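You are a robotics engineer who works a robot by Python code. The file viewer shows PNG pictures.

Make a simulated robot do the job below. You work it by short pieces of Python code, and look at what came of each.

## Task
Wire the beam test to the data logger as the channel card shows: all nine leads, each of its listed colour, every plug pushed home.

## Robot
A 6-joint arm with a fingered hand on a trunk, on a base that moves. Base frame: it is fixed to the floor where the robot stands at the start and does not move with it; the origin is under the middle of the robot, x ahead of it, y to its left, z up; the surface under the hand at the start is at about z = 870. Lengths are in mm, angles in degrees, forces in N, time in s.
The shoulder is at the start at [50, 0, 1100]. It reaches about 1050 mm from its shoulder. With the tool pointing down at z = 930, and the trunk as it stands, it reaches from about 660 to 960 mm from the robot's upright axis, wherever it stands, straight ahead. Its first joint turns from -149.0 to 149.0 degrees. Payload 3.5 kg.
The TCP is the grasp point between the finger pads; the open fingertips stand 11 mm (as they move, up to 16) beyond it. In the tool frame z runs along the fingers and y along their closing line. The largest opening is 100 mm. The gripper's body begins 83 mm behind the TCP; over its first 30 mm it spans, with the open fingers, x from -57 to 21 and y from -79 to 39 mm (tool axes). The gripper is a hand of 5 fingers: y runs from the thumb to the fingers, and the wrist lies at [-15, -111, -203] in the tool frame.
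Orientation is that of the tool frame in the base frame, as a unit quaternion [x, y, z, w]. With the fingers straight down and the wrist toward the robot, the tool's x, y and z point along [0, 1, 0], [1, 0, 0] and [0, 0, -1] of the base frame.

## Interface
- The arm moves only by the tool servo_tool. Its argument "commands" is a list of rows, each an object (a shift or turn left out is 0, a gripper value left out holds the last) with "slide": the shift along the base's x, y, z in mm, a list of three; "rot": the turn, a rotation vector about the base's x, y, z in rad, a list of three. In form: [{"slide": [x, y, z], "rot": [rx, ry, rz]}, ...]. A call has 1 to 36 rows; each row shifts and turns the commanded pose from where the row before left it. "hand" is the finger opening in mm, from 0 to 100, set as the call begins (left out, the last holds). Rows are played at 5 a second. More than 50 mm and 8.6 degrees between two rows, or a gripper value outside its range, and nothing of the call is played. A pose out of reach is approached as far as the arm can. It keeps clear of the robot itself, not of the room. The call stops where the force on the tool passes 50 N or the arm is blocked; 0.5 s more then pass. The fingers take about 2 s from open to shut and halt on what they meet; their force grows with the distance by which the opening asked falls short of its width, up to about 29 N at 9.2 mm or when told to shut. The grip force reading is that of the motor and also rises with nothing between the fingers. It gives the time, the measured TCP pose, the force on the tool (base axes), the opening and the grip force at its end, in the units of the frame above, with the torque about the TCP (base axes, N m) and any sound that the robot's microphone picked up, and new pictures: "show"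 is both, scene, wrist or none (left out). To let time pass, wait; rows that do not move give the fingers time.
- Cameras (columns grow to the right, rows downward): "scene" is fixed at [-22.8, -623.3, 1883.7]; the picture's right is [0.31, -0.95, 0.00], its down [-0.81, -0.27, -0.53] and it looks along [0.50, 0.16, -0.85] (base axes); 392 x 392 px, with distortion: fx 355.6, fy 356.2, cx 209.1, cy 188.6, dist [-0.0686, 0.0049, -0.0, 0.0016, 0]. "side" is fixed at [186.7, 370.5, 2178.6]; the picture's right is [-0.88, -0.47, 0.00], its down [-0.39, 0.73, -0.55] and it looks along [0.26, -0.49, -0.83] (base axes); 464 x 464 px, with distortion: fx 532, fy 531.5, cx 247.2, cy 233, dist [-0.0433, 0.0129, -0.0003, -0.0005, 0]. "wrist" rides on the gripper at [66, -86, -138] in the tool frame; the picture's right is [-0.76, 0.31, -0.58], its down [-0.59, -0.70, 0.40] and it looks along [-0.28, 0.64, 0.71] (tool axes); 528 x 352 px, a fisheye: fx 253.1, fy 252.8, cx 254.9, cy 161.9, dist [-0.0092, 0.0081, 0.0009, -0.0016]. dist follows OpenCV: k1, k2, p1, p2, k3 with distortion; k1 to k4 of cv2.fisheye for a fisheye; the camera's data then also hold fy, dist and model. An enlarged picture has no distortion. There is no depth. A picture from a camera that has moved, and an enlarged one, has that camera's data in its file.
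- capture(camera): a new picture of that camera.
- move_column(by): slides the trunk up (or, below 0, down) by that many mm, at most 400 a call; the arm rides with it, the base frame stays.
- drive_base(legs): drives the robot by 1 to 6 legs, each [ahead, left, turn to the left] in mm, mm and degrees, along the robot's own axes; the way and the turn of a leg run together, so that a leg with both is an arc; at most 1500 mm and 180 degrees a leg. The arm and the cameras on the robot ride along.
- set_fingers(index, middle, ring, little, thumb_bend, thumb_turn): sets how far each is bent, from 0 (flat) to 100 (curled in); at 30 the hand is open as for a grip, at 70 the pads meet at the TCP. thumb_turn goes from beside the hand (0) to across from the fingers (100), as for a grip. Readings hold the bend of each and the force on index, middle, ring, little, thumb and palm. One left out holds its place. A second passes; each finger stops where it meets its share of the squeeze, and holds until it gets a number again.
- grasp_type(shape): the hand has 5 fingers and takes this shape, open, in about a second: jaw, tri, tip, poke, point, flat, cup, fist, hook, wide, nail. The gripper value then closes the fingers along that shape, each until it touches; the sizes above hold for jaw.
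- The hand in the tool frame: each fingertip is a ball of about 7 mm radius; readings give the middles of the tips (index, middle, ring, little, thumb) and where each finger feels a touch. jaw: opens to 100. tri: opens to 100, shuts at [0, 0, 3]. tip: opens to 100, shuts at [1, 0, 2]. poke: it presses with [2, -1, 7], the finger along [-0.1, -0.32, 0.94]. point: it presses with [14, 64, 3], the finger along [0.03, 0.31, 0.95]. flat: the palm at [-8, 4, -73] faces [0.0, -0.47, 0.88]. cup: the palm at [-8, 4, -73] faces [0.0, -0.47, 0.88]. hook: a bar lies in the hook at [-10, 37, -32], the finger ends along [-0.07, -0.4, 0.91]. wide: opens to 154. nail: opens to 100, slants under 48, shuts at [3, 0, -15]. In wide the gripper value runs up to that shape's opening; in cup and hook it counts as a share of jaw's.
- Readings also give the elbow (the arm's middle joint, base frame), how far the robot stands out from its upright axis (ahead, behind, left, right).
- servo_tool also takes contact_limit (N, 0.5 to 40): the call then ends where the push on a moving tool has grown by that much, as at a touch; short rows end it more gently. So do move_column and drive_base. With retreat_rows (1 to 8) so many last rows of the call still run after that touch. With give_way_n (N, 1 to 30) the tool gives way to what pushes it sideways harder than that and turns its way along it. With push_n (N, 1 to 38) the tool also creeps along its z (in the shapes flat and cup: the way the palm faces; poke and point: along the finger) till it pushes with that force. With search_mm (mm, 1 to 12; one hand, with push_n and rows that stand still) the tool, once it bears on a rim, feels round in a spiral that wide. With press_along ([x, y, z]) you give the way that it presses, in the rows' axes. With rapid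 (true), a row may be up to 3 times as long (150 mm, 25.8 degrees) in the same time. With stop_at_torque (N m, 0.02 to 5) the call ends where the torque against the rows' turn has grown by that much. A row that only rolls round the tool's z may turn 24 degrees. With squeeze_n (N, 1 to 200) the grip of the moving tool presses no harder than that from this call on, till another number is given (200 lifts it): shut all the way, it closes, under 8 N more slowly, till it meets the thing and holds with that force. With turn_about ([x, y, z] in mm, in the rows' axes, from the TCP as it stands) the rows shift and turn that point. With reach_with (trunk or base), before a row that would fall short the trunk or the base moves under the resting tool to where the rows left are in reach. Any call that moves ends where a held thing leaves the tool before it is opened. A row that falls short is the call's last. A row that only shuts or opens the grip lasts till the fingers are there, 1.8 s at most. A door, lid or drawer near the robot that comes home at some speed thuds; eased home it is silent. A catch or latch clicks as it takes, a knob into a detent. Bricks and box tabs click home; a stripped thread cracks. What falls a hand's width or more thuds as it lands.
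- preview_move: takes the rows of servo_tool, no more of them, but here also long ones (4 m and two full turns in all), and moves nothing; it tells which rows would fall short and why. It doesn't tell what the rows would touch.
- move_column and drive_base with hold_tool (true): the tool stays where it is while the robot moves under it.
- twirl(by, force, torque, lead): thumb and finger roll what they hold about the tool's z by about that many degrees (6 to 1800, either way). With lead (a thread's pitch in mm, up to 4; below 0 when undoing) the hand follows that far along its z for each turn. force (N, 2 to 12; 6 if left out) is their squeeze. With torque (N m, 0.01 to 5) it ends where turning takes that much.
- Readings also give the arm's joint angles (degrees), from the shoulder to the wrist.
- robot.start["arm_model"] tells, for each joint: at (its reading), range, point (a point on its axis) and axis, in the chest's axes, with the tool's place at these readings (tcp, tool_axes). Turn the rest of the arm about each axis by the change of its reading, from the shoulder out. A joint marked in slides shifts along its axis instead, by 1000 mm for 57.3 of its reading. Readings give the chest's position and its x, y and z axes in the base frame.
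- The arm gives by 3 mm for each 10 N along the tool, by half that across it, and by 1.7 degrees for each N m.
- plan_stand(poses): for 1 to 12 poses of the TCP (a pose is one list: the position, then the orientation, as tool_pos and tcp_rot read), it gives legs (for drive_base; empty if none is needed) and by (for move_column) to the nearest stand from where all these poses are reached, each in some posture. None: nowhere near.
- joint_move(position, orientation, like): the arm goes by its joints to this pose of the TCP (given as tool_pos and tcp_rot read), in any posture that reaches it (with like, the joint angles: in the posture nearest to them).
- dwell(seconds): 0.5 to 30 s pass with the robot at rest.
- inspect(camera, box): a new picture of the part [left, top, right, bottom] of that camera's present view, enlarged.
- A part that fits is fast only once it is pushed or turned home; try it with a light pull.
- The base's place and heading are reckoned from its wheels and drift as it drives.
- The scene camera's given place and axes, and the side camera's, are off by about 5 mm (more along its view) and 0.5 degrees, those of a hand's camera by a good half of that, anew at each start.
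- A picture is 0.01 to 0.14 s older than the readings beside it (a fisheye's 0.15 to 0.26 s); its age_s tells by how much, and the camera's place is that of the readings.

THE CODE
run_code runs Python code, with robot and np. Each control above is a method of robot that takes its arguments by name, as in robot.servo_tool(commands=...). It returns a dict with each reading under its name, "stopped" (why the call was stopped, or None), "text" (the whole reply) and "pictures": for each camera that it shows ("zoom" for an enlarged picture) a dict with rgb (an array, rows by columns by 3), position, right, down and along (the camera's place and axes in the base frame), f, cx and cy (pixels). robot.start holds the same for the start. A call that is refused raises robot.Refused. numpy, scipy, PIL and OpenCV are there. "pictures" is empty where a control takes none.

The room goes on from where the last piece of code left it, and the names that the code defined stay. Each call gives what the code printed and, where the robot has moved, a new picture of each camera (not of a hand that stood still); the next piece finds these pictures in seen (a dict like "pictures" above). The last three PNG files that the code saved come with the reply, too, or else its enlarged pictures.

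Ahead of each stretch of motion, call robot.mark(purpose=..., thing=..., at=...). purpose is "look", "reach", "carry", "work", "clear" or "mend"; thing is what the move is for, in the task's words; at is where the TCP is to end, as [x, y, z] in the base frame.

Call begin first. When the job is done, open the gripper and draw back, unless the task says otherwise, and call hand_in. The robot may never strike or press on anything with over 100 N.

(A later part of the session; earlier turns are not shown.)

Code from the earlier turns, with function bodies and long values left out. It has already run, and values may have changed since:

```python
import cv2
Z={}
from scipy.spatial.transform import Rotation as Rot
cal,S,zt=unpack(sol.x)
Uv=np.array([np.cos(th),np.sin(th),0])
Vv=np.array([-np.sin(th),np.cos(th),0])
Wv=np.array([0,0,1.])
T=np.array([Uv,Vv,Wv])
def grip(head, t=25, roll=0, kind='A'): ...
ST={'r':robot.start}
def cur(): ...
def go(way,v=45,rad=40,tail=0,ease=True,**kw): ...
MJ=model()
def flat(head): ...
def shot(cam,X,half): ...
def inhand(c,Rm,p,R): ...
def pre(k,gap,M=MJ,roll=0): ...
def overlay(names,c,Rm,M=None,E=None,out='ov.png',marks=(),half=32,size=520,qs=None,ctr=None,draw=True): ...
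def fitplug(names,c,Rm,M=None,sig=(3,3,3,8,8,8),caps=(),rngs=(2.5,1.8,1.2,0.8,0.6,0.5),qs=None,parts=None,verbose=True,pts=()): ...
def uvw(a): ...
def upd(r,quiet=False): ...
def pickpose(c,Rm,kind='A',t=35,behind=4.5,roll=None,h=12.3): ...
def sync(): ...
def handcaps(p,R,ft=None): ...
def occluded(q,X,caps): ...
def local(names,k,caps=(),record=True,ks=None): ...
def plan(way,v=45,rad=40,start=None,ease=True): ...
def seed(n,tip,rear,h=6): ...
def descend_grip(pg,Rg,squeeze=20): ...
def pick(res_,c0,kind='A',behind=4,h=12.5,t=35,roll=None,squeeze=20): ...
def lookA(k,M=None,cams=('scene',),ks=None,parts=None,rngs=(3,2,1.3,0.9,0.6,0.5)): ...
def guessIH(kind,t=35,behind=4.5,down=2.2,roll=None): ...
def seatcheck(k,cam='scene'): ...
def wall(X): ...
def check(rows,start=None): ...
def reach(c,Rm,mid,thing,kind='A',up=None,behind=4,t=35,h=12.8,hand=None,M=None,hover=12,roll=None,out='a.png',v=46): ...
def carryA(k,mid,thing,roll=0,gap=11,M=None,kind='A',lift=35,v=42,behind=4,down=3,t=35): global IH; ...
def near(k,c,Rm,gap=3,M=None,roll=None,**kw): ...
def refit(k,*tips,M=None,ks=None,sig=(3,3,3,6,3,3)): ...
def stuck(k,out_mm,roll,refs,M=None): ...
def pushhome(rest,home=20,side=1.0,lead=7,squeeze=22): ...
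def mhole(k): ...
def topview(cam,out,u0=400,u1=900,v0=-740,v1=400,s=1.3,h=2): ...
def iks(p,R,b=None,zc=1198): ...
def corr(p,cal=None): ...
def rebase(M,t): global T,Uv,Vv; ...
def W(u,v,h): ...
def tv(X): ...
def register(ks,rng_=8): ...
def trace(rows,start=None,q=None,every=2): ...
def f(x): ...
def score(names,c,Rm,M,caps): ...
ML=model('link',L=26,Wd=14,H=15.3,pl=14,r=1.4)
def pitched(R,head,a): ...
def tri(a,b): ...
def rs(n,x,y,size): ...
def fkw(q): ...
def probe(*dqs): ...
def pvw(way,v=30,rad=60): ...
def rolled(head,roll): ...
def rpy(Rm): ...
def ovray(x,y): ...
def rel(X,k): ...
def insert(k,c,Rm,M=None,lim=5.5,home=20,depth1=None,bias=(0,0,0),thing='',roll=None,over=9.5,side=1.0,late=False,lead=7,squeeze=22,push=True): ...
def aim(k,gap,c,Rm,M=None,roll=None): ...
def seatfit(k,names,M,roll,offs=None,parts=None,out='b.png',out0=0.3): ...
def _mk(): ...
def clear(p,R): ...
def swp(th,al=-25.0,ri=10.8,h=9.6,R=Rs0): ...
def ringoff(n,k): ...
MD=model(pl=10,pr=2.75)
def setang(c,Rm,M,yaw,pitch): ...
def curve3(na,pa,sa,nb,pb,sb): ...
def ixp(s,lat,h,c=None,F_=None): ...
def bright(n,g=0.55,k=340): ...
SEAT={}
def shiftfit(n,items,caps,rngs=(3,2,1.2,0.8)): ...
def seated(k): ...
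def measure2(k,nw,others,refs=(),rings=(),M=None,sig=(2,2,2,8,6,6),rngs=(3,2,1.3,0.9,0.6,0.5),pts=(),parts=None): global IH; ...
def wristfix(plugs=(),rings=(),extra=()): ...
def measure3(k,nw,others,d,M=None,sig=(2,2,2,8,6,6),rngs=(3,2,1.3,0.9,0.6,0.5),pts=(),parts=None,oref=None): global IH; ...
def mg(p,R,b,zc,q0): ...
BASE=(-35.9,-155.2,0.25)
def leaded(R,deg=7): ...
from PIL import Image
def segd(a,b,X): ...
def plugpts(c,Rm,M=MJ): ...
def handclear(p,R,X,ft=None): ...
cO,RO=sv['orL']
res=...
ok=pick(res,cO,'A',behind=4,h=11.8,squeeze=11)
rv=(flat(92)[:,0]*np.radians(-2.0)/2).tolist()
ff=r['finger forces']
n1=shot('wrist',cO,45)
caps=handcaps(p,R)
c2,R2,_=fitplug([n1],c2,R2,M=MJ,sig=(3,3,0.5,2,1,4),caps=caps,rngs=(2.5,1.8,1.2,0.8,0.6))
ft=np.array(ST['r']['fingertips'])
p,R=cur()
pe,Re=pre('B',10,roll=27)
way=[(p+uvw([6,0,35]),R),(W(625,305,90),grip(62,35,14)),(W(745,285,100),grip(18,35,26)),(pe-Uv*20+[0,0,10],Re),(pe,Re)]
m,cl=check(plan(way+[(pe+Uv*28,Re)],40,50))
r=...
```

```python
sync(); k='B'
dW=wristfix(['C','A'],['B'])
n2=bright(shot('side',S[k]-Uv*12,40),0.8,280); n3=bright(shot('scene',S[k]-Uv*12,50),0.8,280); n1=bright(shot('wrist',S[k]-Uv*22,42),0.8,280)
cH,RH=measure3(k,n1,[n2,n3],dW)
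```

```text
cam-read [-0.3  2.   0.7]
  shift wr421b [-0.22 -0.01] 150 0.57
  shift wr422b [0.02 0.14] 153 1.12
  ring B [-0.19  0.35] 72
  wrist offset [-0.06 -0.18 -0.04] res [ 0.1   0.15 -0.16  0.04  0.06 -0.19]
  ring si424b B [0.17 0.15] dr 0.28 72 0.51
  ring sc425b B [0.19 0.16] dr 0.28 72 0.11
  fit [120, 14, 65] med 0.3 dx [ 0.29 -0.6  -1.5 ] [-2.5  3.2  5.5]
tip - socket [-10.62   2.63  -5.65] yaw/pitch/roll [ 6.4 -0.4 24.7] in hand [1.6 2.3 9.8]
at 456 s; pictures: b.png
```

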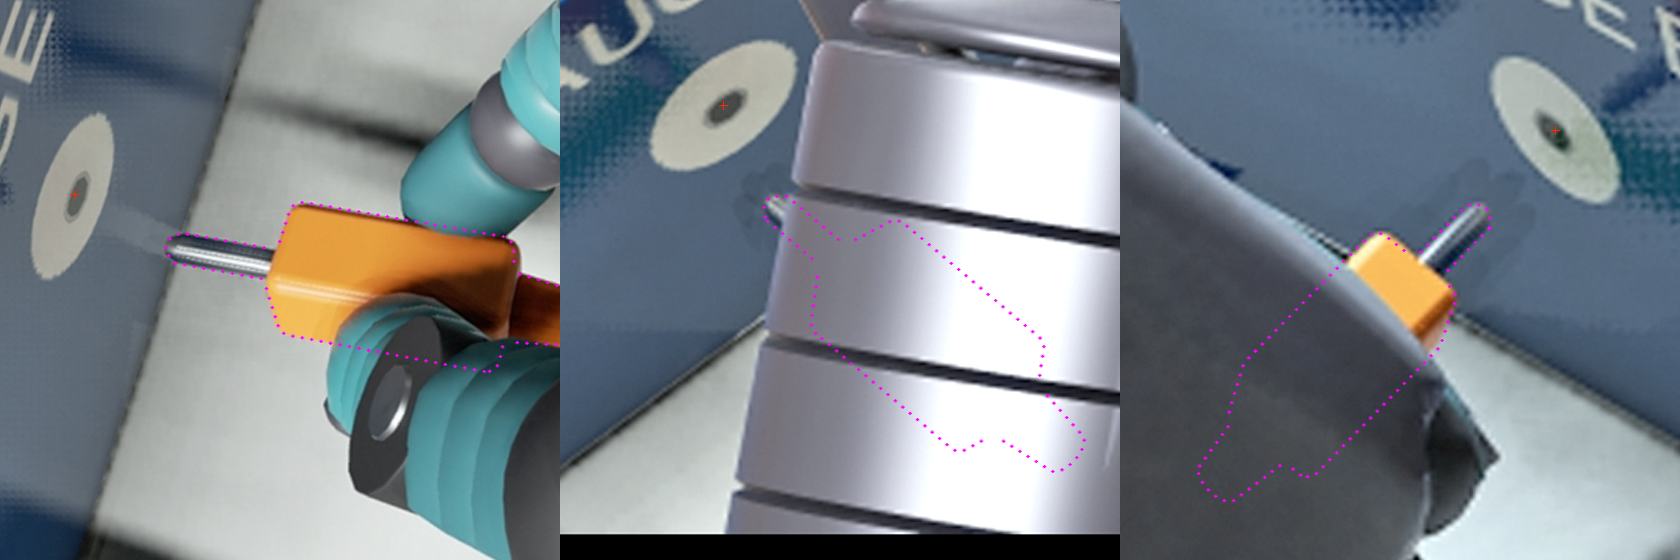

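```python
q0=np.array(ST['r']['joint angles'],float)
pa,Ra=aim('B',4.5,cH,RH,MJ,roll=(0,0,31)); a=np.cross(Uv,Ra[:,1]); a/=np.linalg.norm(a); Rh=Rot.from_rotvec(a*np.radians(6)).as_matrix()@Ra
m=mg(pa+Uv*28,Rh,BASE,1198,q0)[0]; print(m,min(handclear(pa+Uv*22,Rh,plugpts(*seated('C')[1:]))))
if m>2:
    robot.mark(purpose='carry',thing='orange lead, plug to GAUGE B',at=pa.tolist())
    near('B',cH,RH,gap=4.5,M=MJ,roll=(0,0,31),contact_limit=4)
    dW=wristfix(['C','A'],['B'])
    n3=bright(shot('scene',S[k]-Uv*12,50),0.8,280); n1=bright(shot('wrist',S[k]-Uv*20,42),0.8,280)
    cH,RH=measure3(k,n1,[n3],dW,rngs=(2,1.5,1.1,0.8,0.6,0.5))
```

```text
6.821007996364742 21.8
t 457.7 stop  uvh [808.8 239.5  51.5] F [-0.3  0.   0.1] open 13.8 grip 5.0 ff [5.2, 0.0, 0.0, 0.0, 4.6, 0.0] q [-14.0, 84.0, 15.0, -23.0, -67.0, 156.0] chest 1198.4
   err [-0.4 -0.5 -1. ] [-0.51  0.13  0.07]
[0.7, 12.9, 3.4] [0.6, -9.7, 3.2]
   cam-read [ 0.1 -0.   1.1]
  shift wr427b [ 0.61 -0.21] 150 0.34
  shift wr428b [ 0.87 -0.28] 153 1.03
  ring B [0.67 0.06] 72
  wrist offset [0.63 0.24 0.23] res [ 0.09  0.12 -0.15  0.08  0.05 -0.2 ]
  ring sc430b B [0.19 0.15] dr 0.27 72 0.12
  fit [107, 73] med 0.31 dx [-0.63  0.36 -0.88] [1.8 6.4 2.2]
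tip - socket [-5.04  3.18 -2.29] yaw/pitch/roll [ 5.5 -4.5 32.6] in hand [ 0.6  2.  10.1]
at 465 s; pictures: scene, wrist, side, b.png
```

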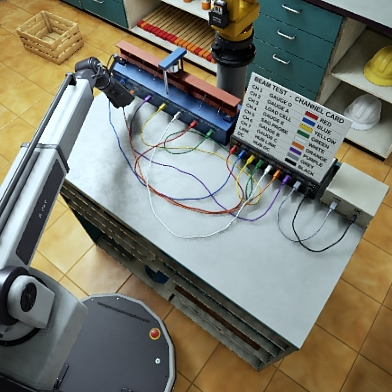

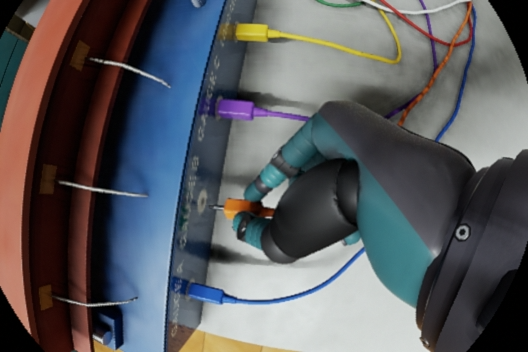

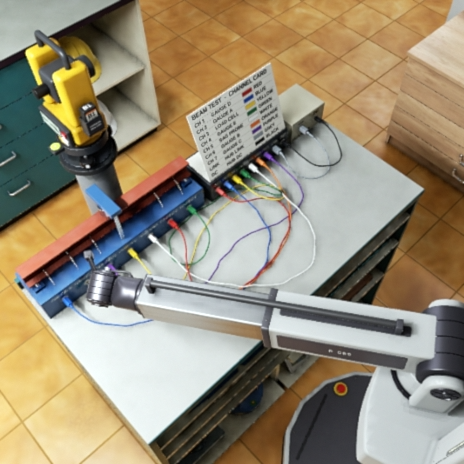

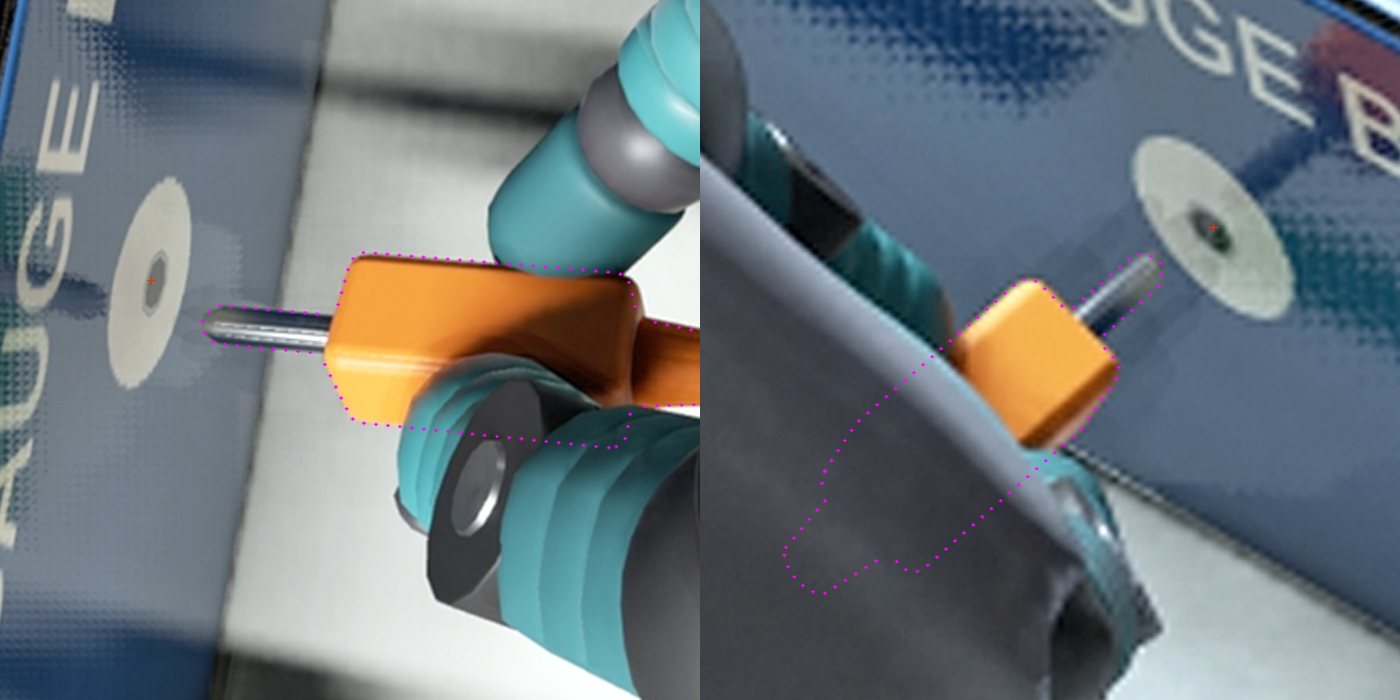

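```python
old=cH+RH[:,0]*27
p,R=cur(); caps=handcaps(p+dW,R); o3=ringoff(n3,k)
r3=robot.dwell if False else None
n3=shot('scene',S[k]-Uv*12,50); n1=shot('wrist',S[k]-Uv*20,42)
q3=corr(Z[n3]); sc=q3['f']/((S[k]-q3['position'])@q3['along']); q3['cx']+=o3[0]*sc; q3['cy']+=o3[1]*sc
q1=corr(Z[n1]); q1['position']=q1['position']+dW
cH,RH,_=fitplug([n1,n3],cH,RH,M=MJ,sig=(1.5,1.5,1.5,5,6,5),caps=caps,qs={n1:q1,n3:q3},rngs=(2.2,1.4,0.9,0.6,0.5))
new=cH+RH[:,0]*27; dd=T@(new-old); print('creep',dd.round(2),rel(new,k),rpy(RH))
y_,p_,r_=rpy(RH)
tgt=(0.3*y_,0.3*p_,32)
pa,Ra=aim(k,0,cH,RH,MJ,roll=tgt); m=mg(pa+Uv*22,Ra,BASE,1198,np.array(ST['r']['joint angles'],float))[0]; print(m)
if np.linalg.norm(dd)<2.5 and m>2:
    b=np.clip(-np.r_[0,dd[1:]]*0.6,-0.6,0.6)
    r=insert(k,cH,RH,lim=6,roll=tgt,bias=b,thing='orange lead, plug into GAUGE B',push=False)
    sync(); mhole(k)
    n1=bright(shot('wrist',S[k]-Uv*14,35),0.8,280); n3=bright(shot('scene',S[k]-Uv*12,50),0.8,280)
    overlay([n1,n3],S[k]-Uv*20.7,rolled(0,32),MJ,out='c.png',marks=[S[k]],ctr=S[k]-Uv*14,half=28,size=750)
```

```text
fit [106, 71] med 0.25 dx [-0.1   0.03 -0.12] [0.8 0.4 0.1]
creep [-0.14  0.23 -0.19] [-5.18  3.41 -2.48] [ 5.8 -4.7 33.5]
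10.482934178687549
t 472.3 stop  uvh [818.7 237.8  52.3] F [-2.8 -1.3 -0.7] open 8.8 grip 9.4 ff [5.9, 0.0, 0.0, 0.0, 5.6, 0.0] q [-15.0, 83.0, 15.0, -28.0, -67.0, 162.0] chest 1198.4
[0.7, 12.9, 3.4] [-1.0, -9.3, 1.7]
   cam-read [-0.8 -0.4  2.2]
   F [-2.8 -1.3 -0.7] M at hole [  3. -14.  44.]
at 472 s; pictures: scene, wrist, side, c.png
```

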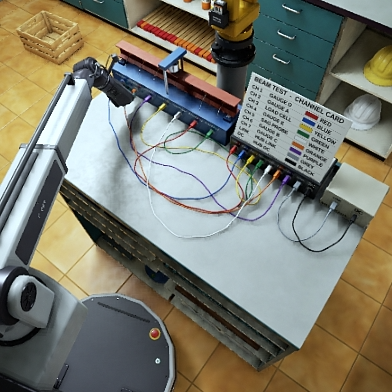

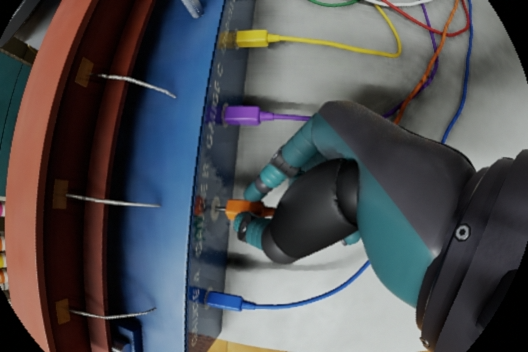

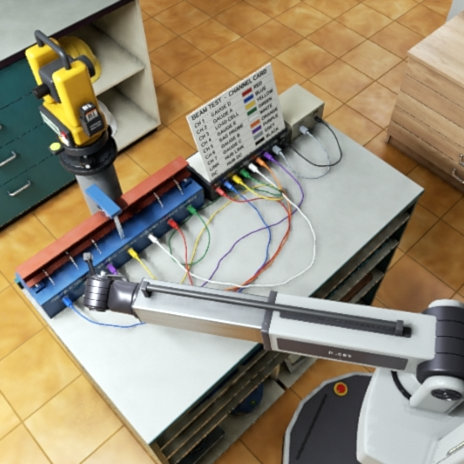

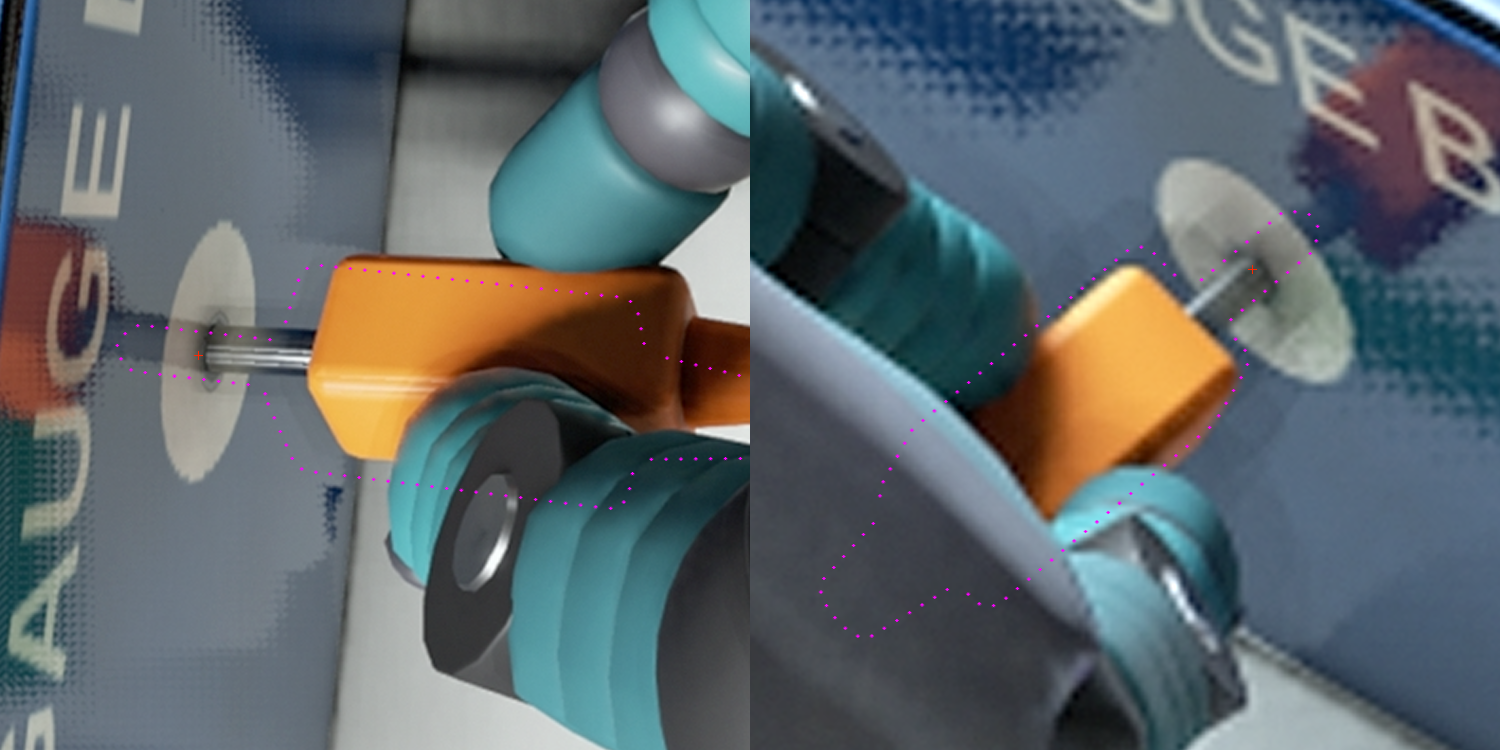

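```python
p,R=cur(); caps=handcaps(p,R); qs=local([n1,n3],k,record=False)
Rm0=flat(4)@Rot.from_euler('YX',[2,32],degrees=True).as_matrix()
c2,R2,_=fitplug([n1,n3],S[k]-Rm0[:,0]*23,Rm0,M=MJ,sig=(2.5,1.2,1.2,8,4,4),caps=caps,qs=qs,rngs=(2,1.5,1.0,0.7,0.5),parts={n1:(0,2),n3:(0,2)})
s_=((S[k]-c2)@Uv)/(R2[:,0]@Uv)
print(rel(c2,k),rpy(R2),'at face',rel(c2+R2[:,0]*s_,k),'depth',27-s_)
ft=np.array(ST['r']['fingertips'])
for i in (0,4): print((R2.T@(p+R@ft[i]-c2)).round(1))
overlay([n1,n3],c2,R2,MJ,out='b.png',qs=qs,marks=[S[k]],ctr=S[k]-Uv*16,half=28,size=750)
```

```text
ring wr434b B [ 0.88 -0.3 ] dr 0.27 69 0.71
  ring sc435b B [0.19 0.18] dr 0.28 71 0.78
  fit [74, 42] med 0.22 dx [-0.32  0.12  0.12] [-0.3  0.   0.2]
[-23.25  -1.59   0.98] [ 4.2 -1.9 31.7] at face [-0.    0.11  0.2 ] depth 3.6765014675559122
[ -6.2 -10.4   4.9]
[-5.2 11.8  6.6]
at 472 s; pictures: b.png
```

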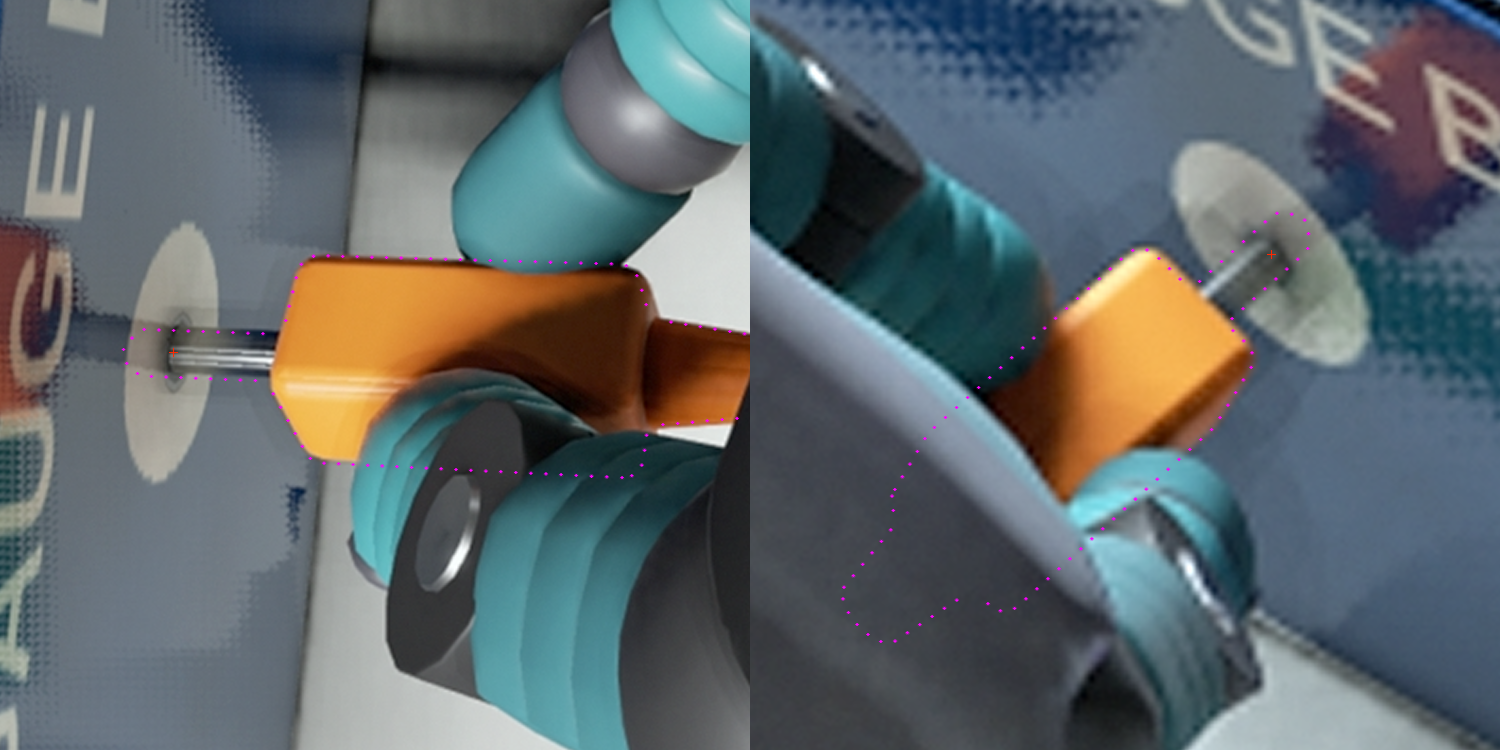

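```python
p,R=cur(); robot.mark(purpose='work',thing='orange lead, plug into GAUGE B',at=(p+uvw([14,4,-1])).tolist())
a=np.cross(Uv,R[:,1]); a/=np.linalg.norm(a); m_=R@((ft[0]+ft[4])/2); n=8; rv=a*np.radians(5)/n
lat=[(1.5,-0.7),(0.8,-0.3),(0.6,0),(0.7,0),(0.6,-0.1),(0.2,0),(0,0),(0,0)]; adv=[1.2,2.2,2.8,2.8,2.8,2.8,2.8,2.6]
rows=[{'slide':(np.array(uvw([d,l[0],l[1]]))-np.cross(rv,m_)).tolist(),'rot':rv.tolist()} for d,l in zip(adv,lat)]
r=upd(robot.servo_tool(commands=rows,contact_limit=20,squeeze_n=22)); print(r['fingertips'][0],r['fingertips'][4],r['moment'])
sync(); mhole(k)
n1=bright(shot('wrist',S[k]-Uv*14,35),0.8,280); n3=bright(shot('scene',S[k]-Uv*12,50),0.8,280)
overlay([n1,n3],S[k]-Uv*13.5,rolled(0,30),MJ,out='c.png',marks=[S[k]],ctr=S[k]-Uv*14,half=28,size=750,draw=False)
```

```text
t 474.4 stop  uvh [833.2 241.   52.4] F [-18.1  -5.    4.1] open 7.5 grip 21.5 ff [23.7, 0.0, 0.1, 0.1, 21.0, 0.0] q [-15.0, 84.0, 17.0, -26.0, -72.0, 164.0] chest 1198.3
  >> heard: snap
[1.1, 14.2, 3.5] [-4.9, -6.7, 0.9] [0.02, 0.09, -0.12]
   cam-read [0.2 0.3 1.5]
   F [-18.1  -5.    4.1] M at hole [ 25.  40. -33.]
at 474 s; pictures: scene, wrist, side, c.png
```

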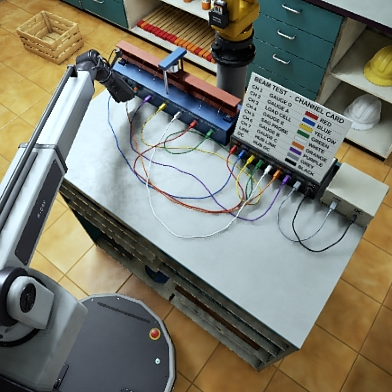

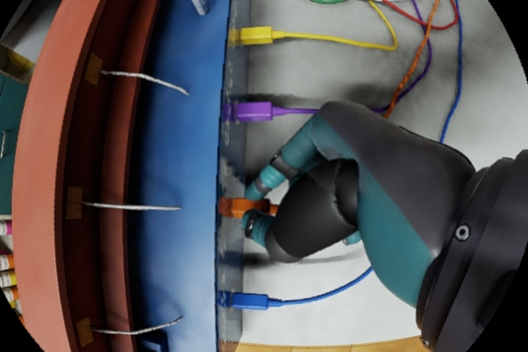

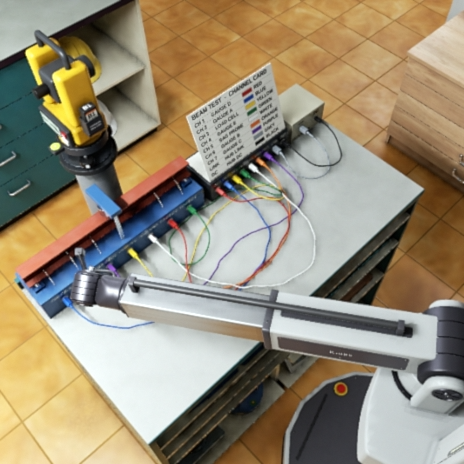

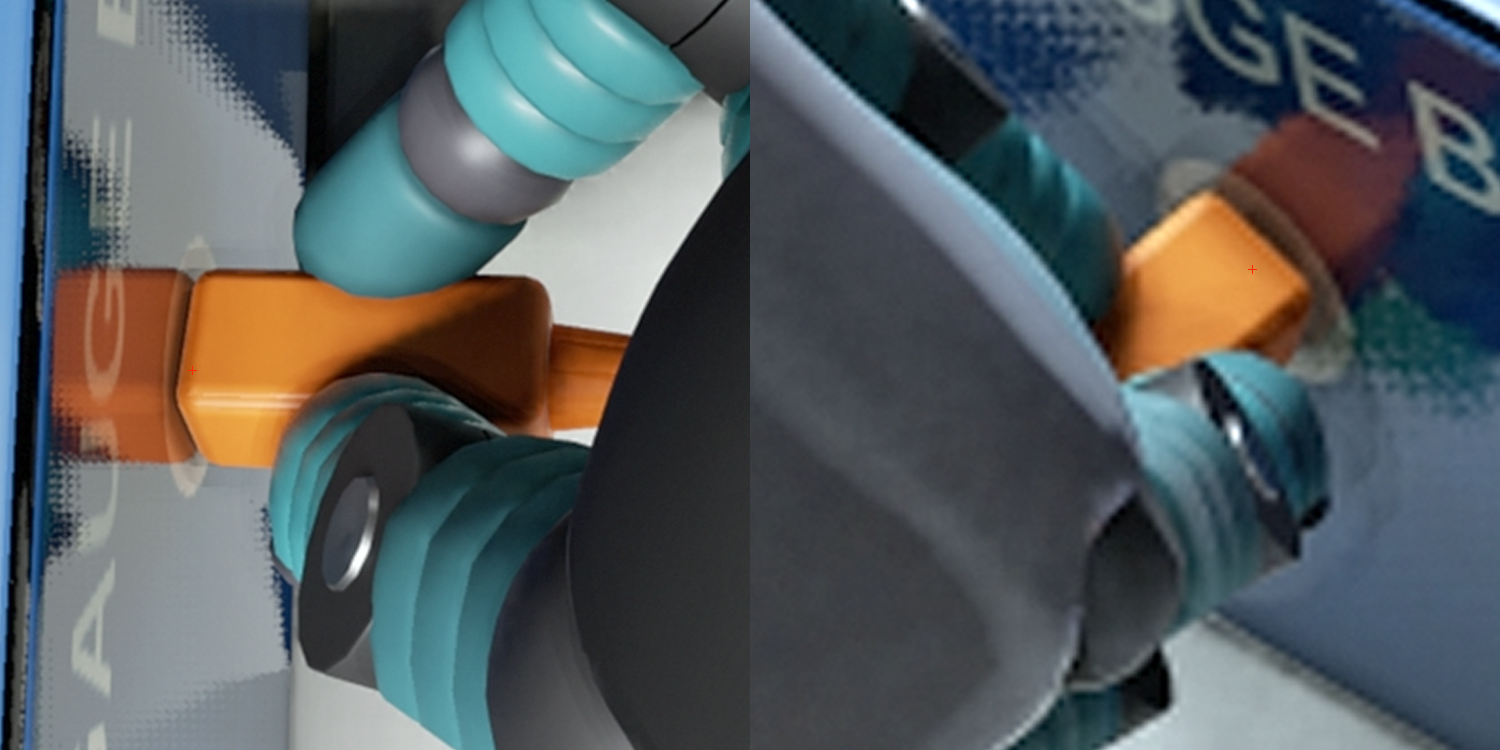

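```python
p,R=cur(); pe=W(620,320,190); Re=grip(40,32,10)
robot.mark(purpose='clear',thing='orange lead, seated plug',at=pe.tolist())
r=upd(robot.servo_tool(commands=[{'slide':uvw([-7.5,-1.8,1.2])},{'slide':[0,0,0]},{'slide':[0,0,0]}],hand=24)); SEAT['B']=(MJ,28); sync()
p,R=cur(); up=np.array(uvw([-16,-22,42]))
print([min(handclear(p+up*s,R,plugpts(*seated('B')[1:]))) for s in (0,0.2,0.5,1)])
way=[(p+up,R),(W(750,250,150),grip(12,35,20)),(pe,Re)]
m,cl=check(plan(way,44,50))
if m>1 and cl>3 and pvw(way,v=40) and max(r['finger forces'])<2:
    r=go(way,v=44,rad=50,tail=1); sync()
```

```text
t 475.6 stop  uvh [831.2 241.5  52.8] F [-0.2  0.3  0.6] open 27.1 grip 0.1 ff [0.1, 0.0, 0.0, 0.0, 0.0, 0.0] q [-15.0, 84.0, 17.0, -26.0, -71.0, 164.0] chest 1197.8
   cam-read [0.2 0.  0. ]
[4.9, 5.5, 14.9, 37.3]
   check margin (8.2, 0, [-15.0, 84.0, 16.0, -26.0, -72.0, 164.0]) clear (37.4, 0, 4)
   preview: every row is in reach
t 479.0 stop  uvh [619.6 319.2 189.5] F [-0.5 -0.2  0.2] open 23.3 grip 0.1 ff [0.0, 0.1, 0.0, 0.1, 0.0, 0.0] q [-29.0, 94.0, 8.0, -33.0, -72.0, 115.0] chest 1197.9
   err [-0.4 -0.8 -0.5] [-0.24  0.08 -0.15]
   cam-read [ 0.1 -0.7  0.9]
at 479 s; pictures: scene, wrist, side
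```

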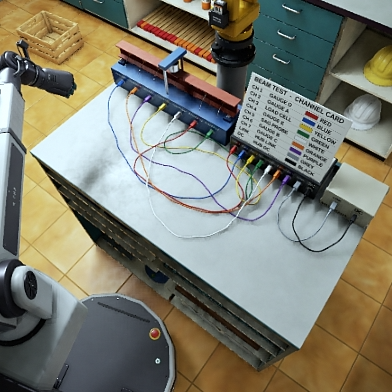

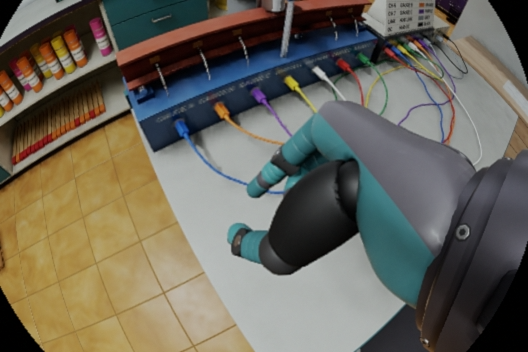

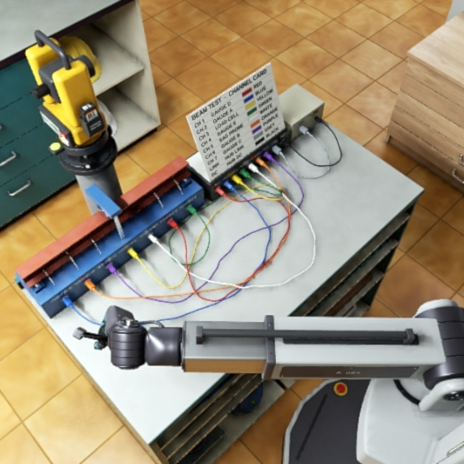

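```python
print(list(S.keys()))
allk=['A','B','C','LOAD','SAG','D','E','CH1','CH2','CH3','CH4','CH5','CH6','CH7','LINK','DC','HLINK','HDC']
tiles=[]
for k_ in allk:
    if k_ in SEAT: M_,ro=SEAT[k_]
    elif 'LINK' in k_: M_,ro=ML,90
    else: M_,ro=MD,0
    a=shot('scene',S[k_]-Uv*14,50); b=shot('side',S[k_]-Uv*14,50)
    seatfit(k_,[a,b],M_,ro,out='tmp.png')
    tiles.append(Image.open('tmp.png').convert('RGB').resize((640,320)))
for j,nm in enumerate(('a.png','b.png')):
    o=Image.new('RGB',(1920,960))
    for i,t in enumerate(tiles[9*j:9*j+9]): o.paste(t,((i%3)*640,(i//3)*320))
    o.save(nm)
z1=robot.inspect(camera='scene',box=[222,65,372,215])['pictures']['zoom']['rgb']
z2=robot.inspect(camera='scene',box=[100,35,245,180])['pictures']['zoom']['rgb']
Image.fromarray(np.concatenate([cv2.resize(z,(950,950),interpolation=cv2.INTER_CUBIC) for z in (z2,z1)],1)).save('c.png')
```

```text
['A', 'B', 'C', 'LOAD', 'SAG', 'D', 'E', 'CH1', 'CH2', 'CH3', 'CH4', 'CH5', 'CH6', 'CH7', 'LINK', 'DC', 'HLINK', 'HDC', 'greenLtip', 'yellowLtip', 'purpleLtip', 'redLtip', 'blueLtip', 'orangeLtip', 'whiteLtip', 'greenRtip', 'yellowRtip', 'purpleRtip', 'blueRtip', 'redRtip', 'orangeRtip', 'whiteRtip', 'blackLtip', 'rigFRbot', 'rigFRtop', 'rigFLbot', 'logFRbot', 'rigFLtop', 'cardTL', 'cardTR', 'cardBL', 'cardBR', 'hubTL', 'hubTR', 'hubBR', 'tabFR']
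  fit [138, 138] med 0.24 dx [-0.26 -0.54 -0.16] [-0.3 -0.7  0.6]
A gap 0.56 [-13.56  -0.37  -0.43] [ 0.1  0.9 32.7]
  fit [138, 135] med 0.22 dx [-0.21 -0.21 -0.17] [ 1.2 -0.4 -0.1]
B gap 0.51 [-13.51  -0.1   -0.25] [-0.3  0.4 29.2]
  fit [140, 134] med 0.29 dx [-0.27  0.04 -0.35] [ 0.1 -0.8  0. ]
C gap 0.57 [-13.57   0.04  -0.35] [0.  0.8 0.6]
  fit [140, 135] med 0.26 dx [-0.52  0.08 -0.66] [-0.2 -0.7 -0.2]
LOAD gap 0.82 [-13.82   0.02  -0.67] [-0.2  0.8 -4.8]
  fit [130, 133] med 0.27 dx [-0.24  0.26 -0.61] [-2.1 -0.9 -0.9]
SAG gap 0.54 [-13.54  -0.12  -0.65] [ -0.2   1.2 -35.1]
  fit [136, 136] med 0.29 dx [-0.02  0.02 -0.47] [ 2.4 -0.7 -0. ]
D gap 0.32 [-13.32  -0.02  -0.47] [ 0.   0.7 -2.6]
  fit [132, 136] med 0.3 dx [-0.36 -0.04 -0.32] [ 1.1 -0.8 -0.2]
E gap 0.66 [-13.66  -0.03  -0.32] [-0.2  0.8  3.6]
  fit [135, 135] med 0.2 dx [-0.22  0.11 -0.45] [ 0.9 -0.8 -0.3]
CH1 gap 0.52 [-13.52  -0.19  -0.43] [  0.2   0.8 -36.1]
  fit [137, 134] med 0.25 dx [-0.31  0.17 -0.42] [ 0.4 -0.8 -0.3]
CH2 gap 0.61 [-13.61  -0.11  -0.44] [  0.2   0.9 -35.6]
  fit [119, 134] med 0.3 dx [-0.4  -0.1  -0.23] [ 1.2 -0.3 -0.1]
CH3 gap 0.7 [-13.7   -0.06  -0.24] [-0.1  0.3  9.8]
  fit [121, 138] med 0.27 dx [-0.19 -0.34 -0.34] [ 0.4 -0.  -0.2]
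CH4 gap 0.49 [-13.49  -0.29  -0.39] [-0.2 -0.   8.9]
  fit [133, 137] med 0.25 dx [-0.32  0.07 -0.42] [ 1.9 -0.8 -0.3]
CH5 gap 0.62 [-13.62   0.04  -0.42] [-0.2  0.8 -2.1]
  fit [136, 135] med 0.22 dx [-0.3   0.31 -0.2 ] [-0.5 -0.6 -0.7]
CH6 gap 0.6 [-13.6    0.13  -0.34] [ -0.2   0.9 -37.5]
  fit [136, 137] med 0.26 dx [-0.22  0.1  -0.11] [-0.6 -0.7  0.1]
CH7 gap 0.52 [-13.52   0.05  -0.13] [  0.3   0.6 -22. ]
  fit [121, 128] med 0.22 dx [-0.6  -0.29 -0.64] [ 1.3 -1.7  0.1]
LINK gap 0.9 [-13.9    0.64  -0.29] [-1.7  0.1 91.3]
  fit [80, 86] med 0.24 dx [ 0.17  0.08 -0.11] [-1.1 -0.7  0.2]
DC gap 0.13 [-13.13   0.08  -0.11] [ 0.2  0.6 -1.1]
  fit [123, 130] med 0.22 dx [-0.27 -0.66  0.24] [ 1.1 -0.4 -0.1]
HLINK gap 0.57 [-13.57  -0.24  -0.66] [-0.4 -0.1 91.1]
  fit [119, 94] med 0.35 dx [-0.95  0.63  1.04] [-5.9 -2.1  0.3]
HDC gap 1.25 [-14.25   0.63   1.04] [ 0.4  2.1 -5.9]
at 479 s; pictures: a.png, b.png, c.png
```

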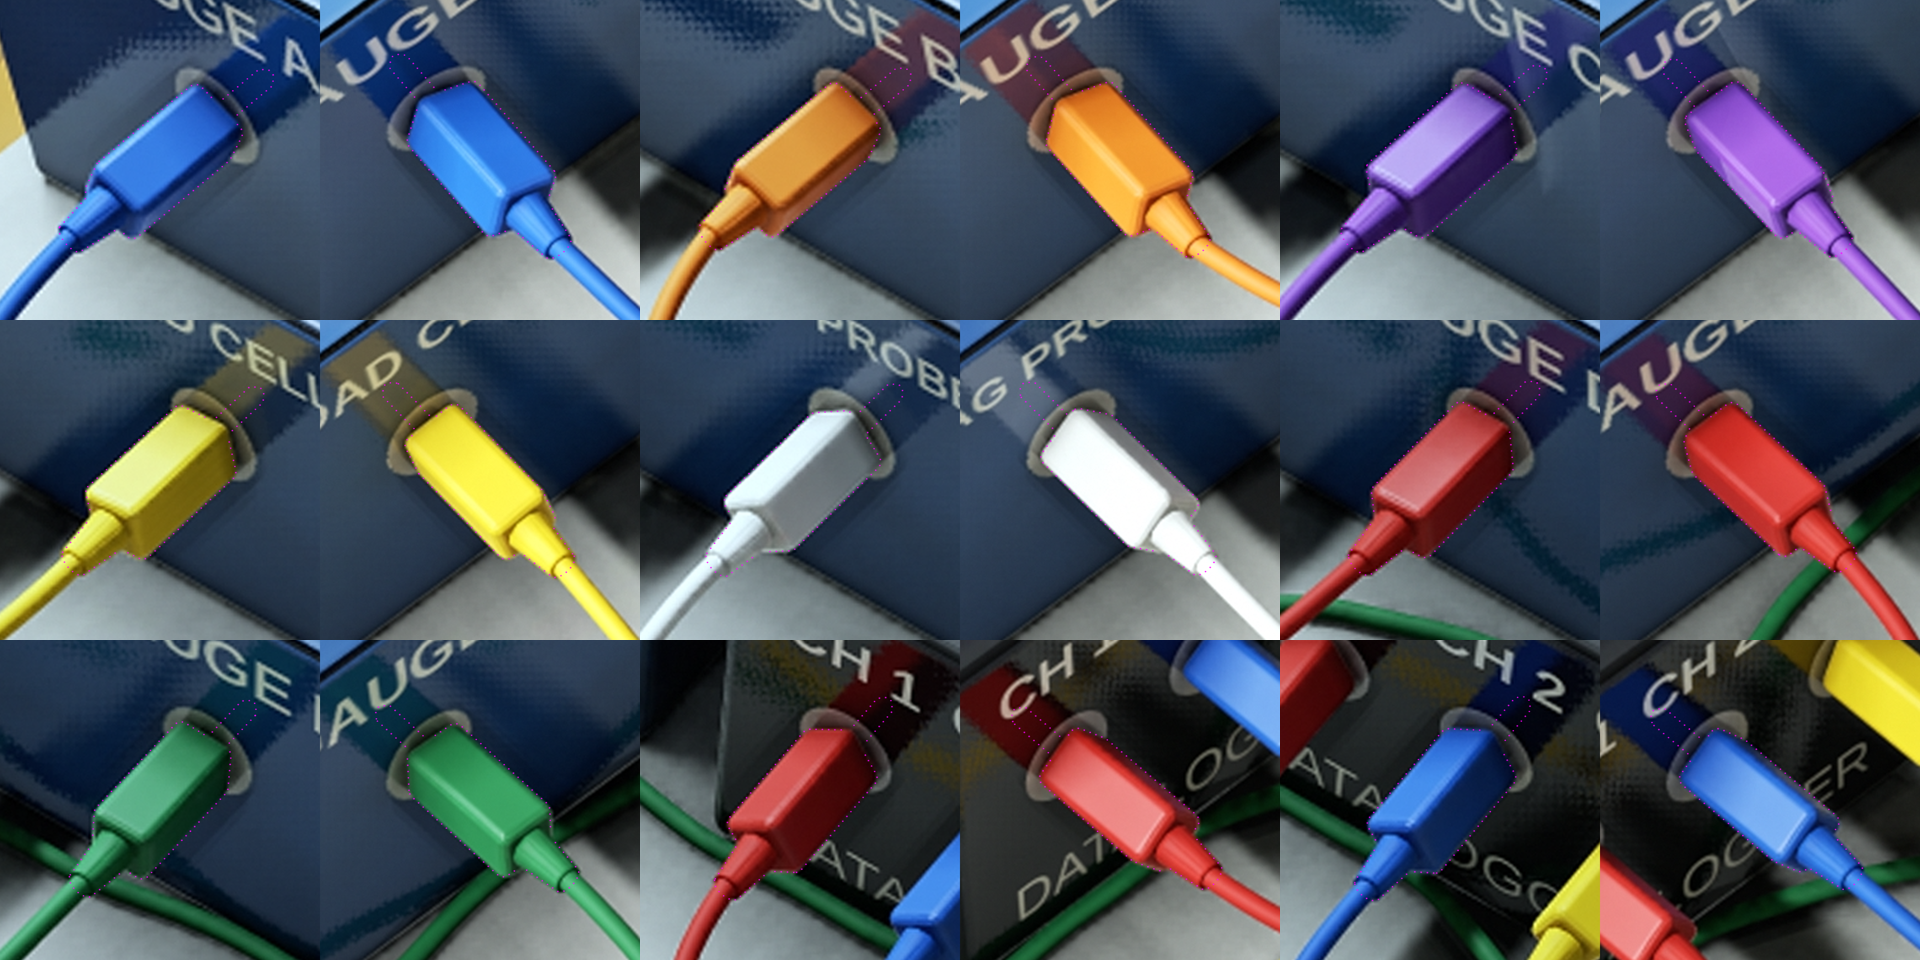

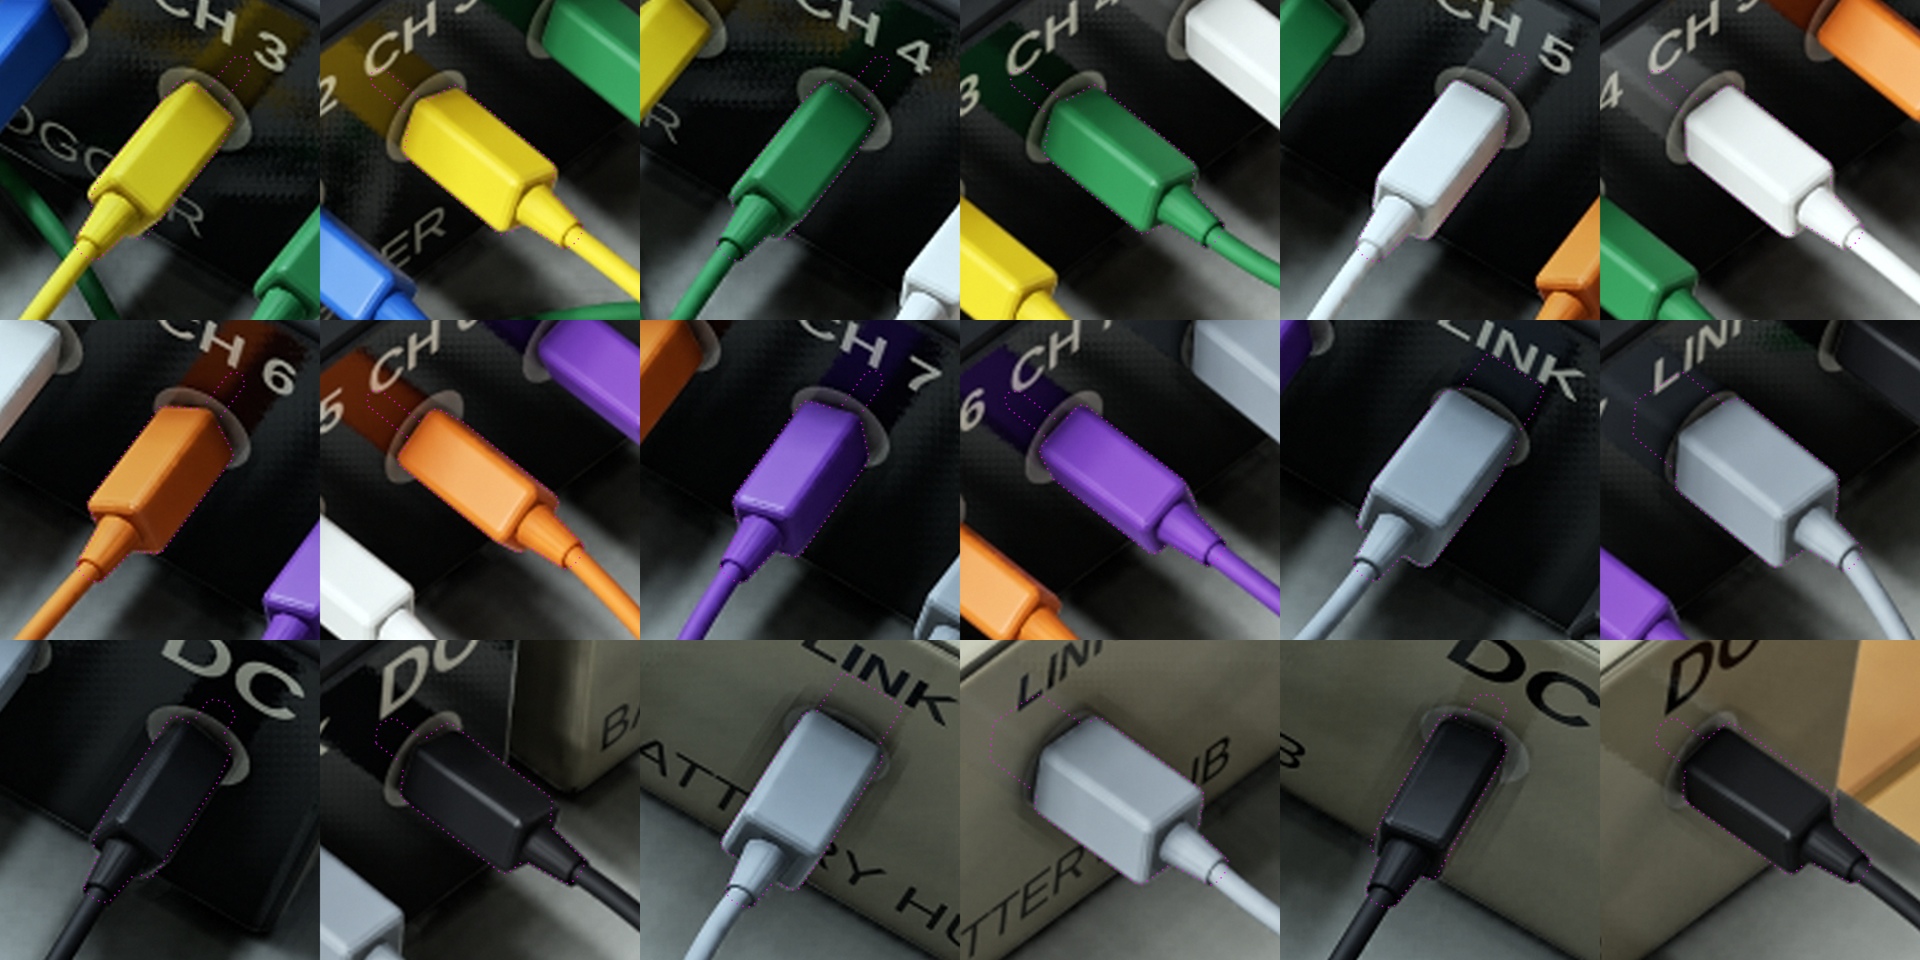

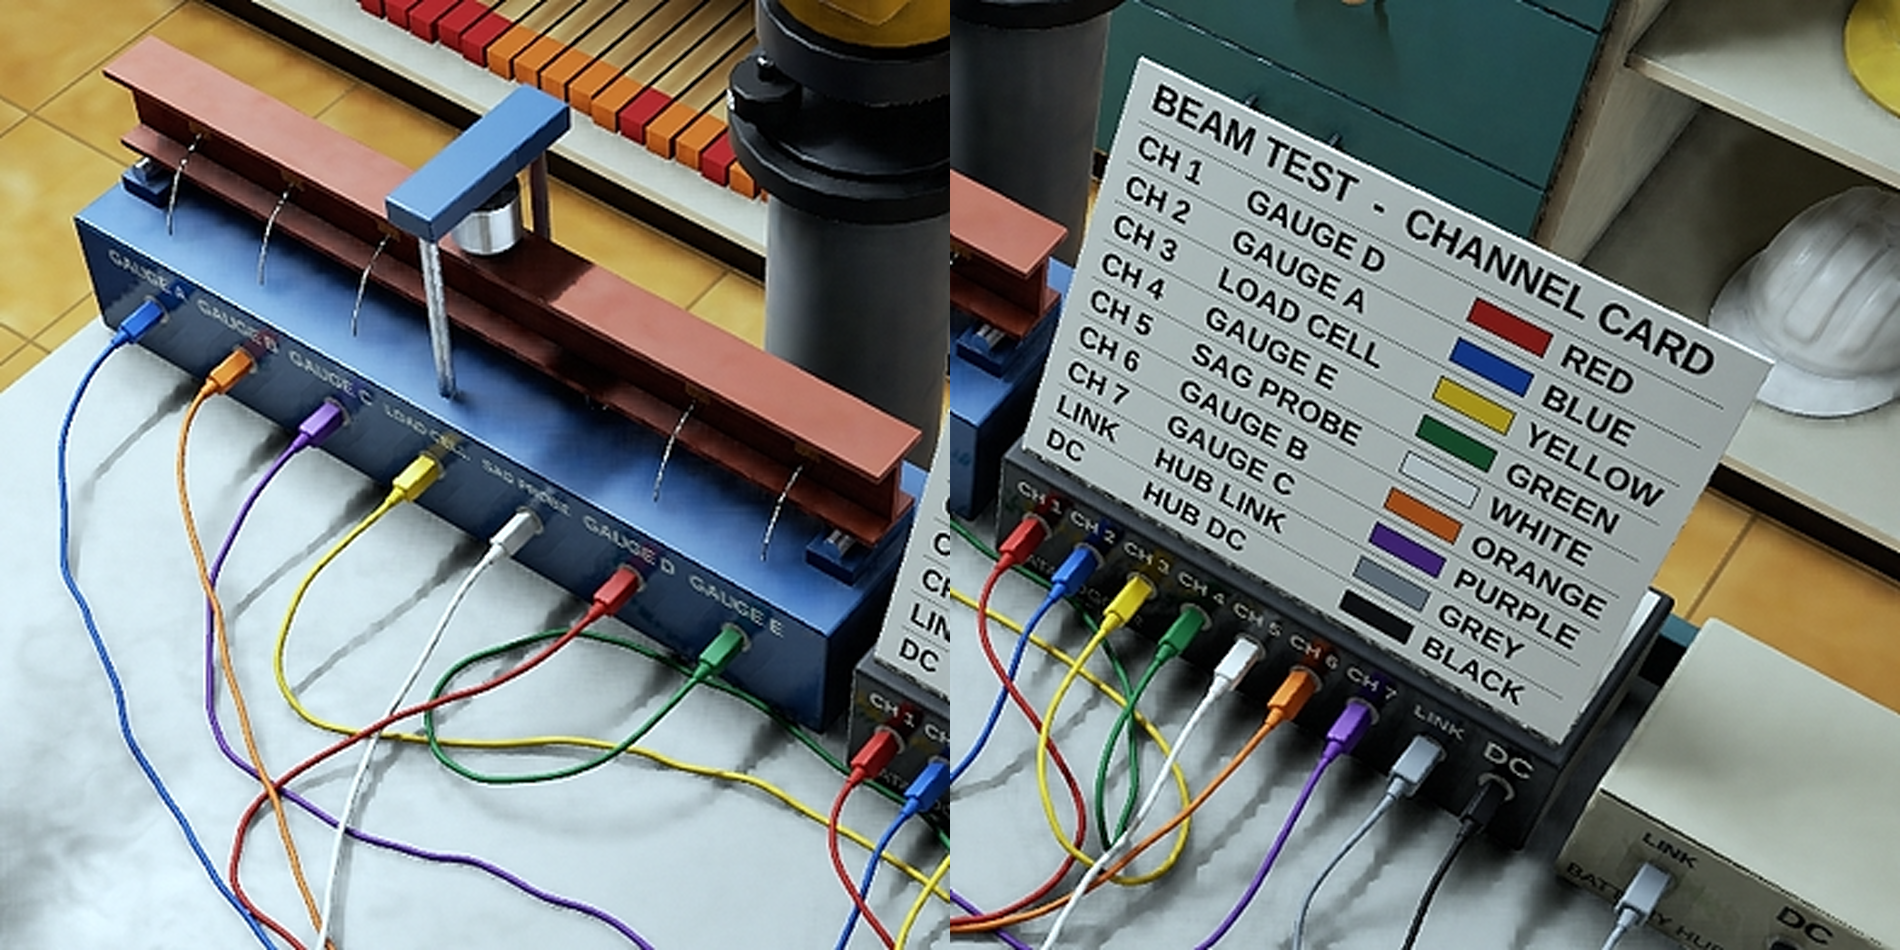

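```python
a=bright(shot('scene',S['HDC']-Uv*14,40),0.6,330); b=bright(shot('side',S['HDC']-Uv*14,40),0.6,330)
p,R=cur()
for ro in (0,10,-10):
    c2,R2,_=fitplug([a,b],S['HDC']-Uv*13.4,rolled(0,ro),M=MD,sig=(2.5,0.4,0.4,6,1,1),rngs=(0.9,0.7,0.5,0.4),parts={a:(0,2),b:(0,2)})
    print(ro,rel(c2,'HDC'),rpy(R2))
overlay([a,b],S['HDC']-Uv*13.4,rolled(0,rpy(R2)[2]),MD,out='b.png',half=24,size=900,ctr=S['HDC']-Uv*14,marks=[S['HDC']+9.3*(np.cos(t)*Vv+np.sin(t)*Wv) for t in np.linspace(0,6.28,16)])
```

```text
fit [113, 93] med 0.2 dx [-0.4   0.12  0.73] [ 4.4 -1.3 -0.6]
0 [-13.8    0.12   0.73] [-0.7  1.3  4.5]
  fit [111, 92] med 0.2 dx [-0.39  0.25  0.69] [-5.4 -1.4 -0.5]
10 [-13.79   0.12   0.73] [-0.7  1.3  4.6]
  fit [128, 133] med 0.3 dx [-0.33  0.03 -0.09] [-3.   0.5 -0.8]
-10 [-13.73   0.01  -0.09] [ -0.9  -0.4 -13. ]
at 479 s; pictures: b.png
```

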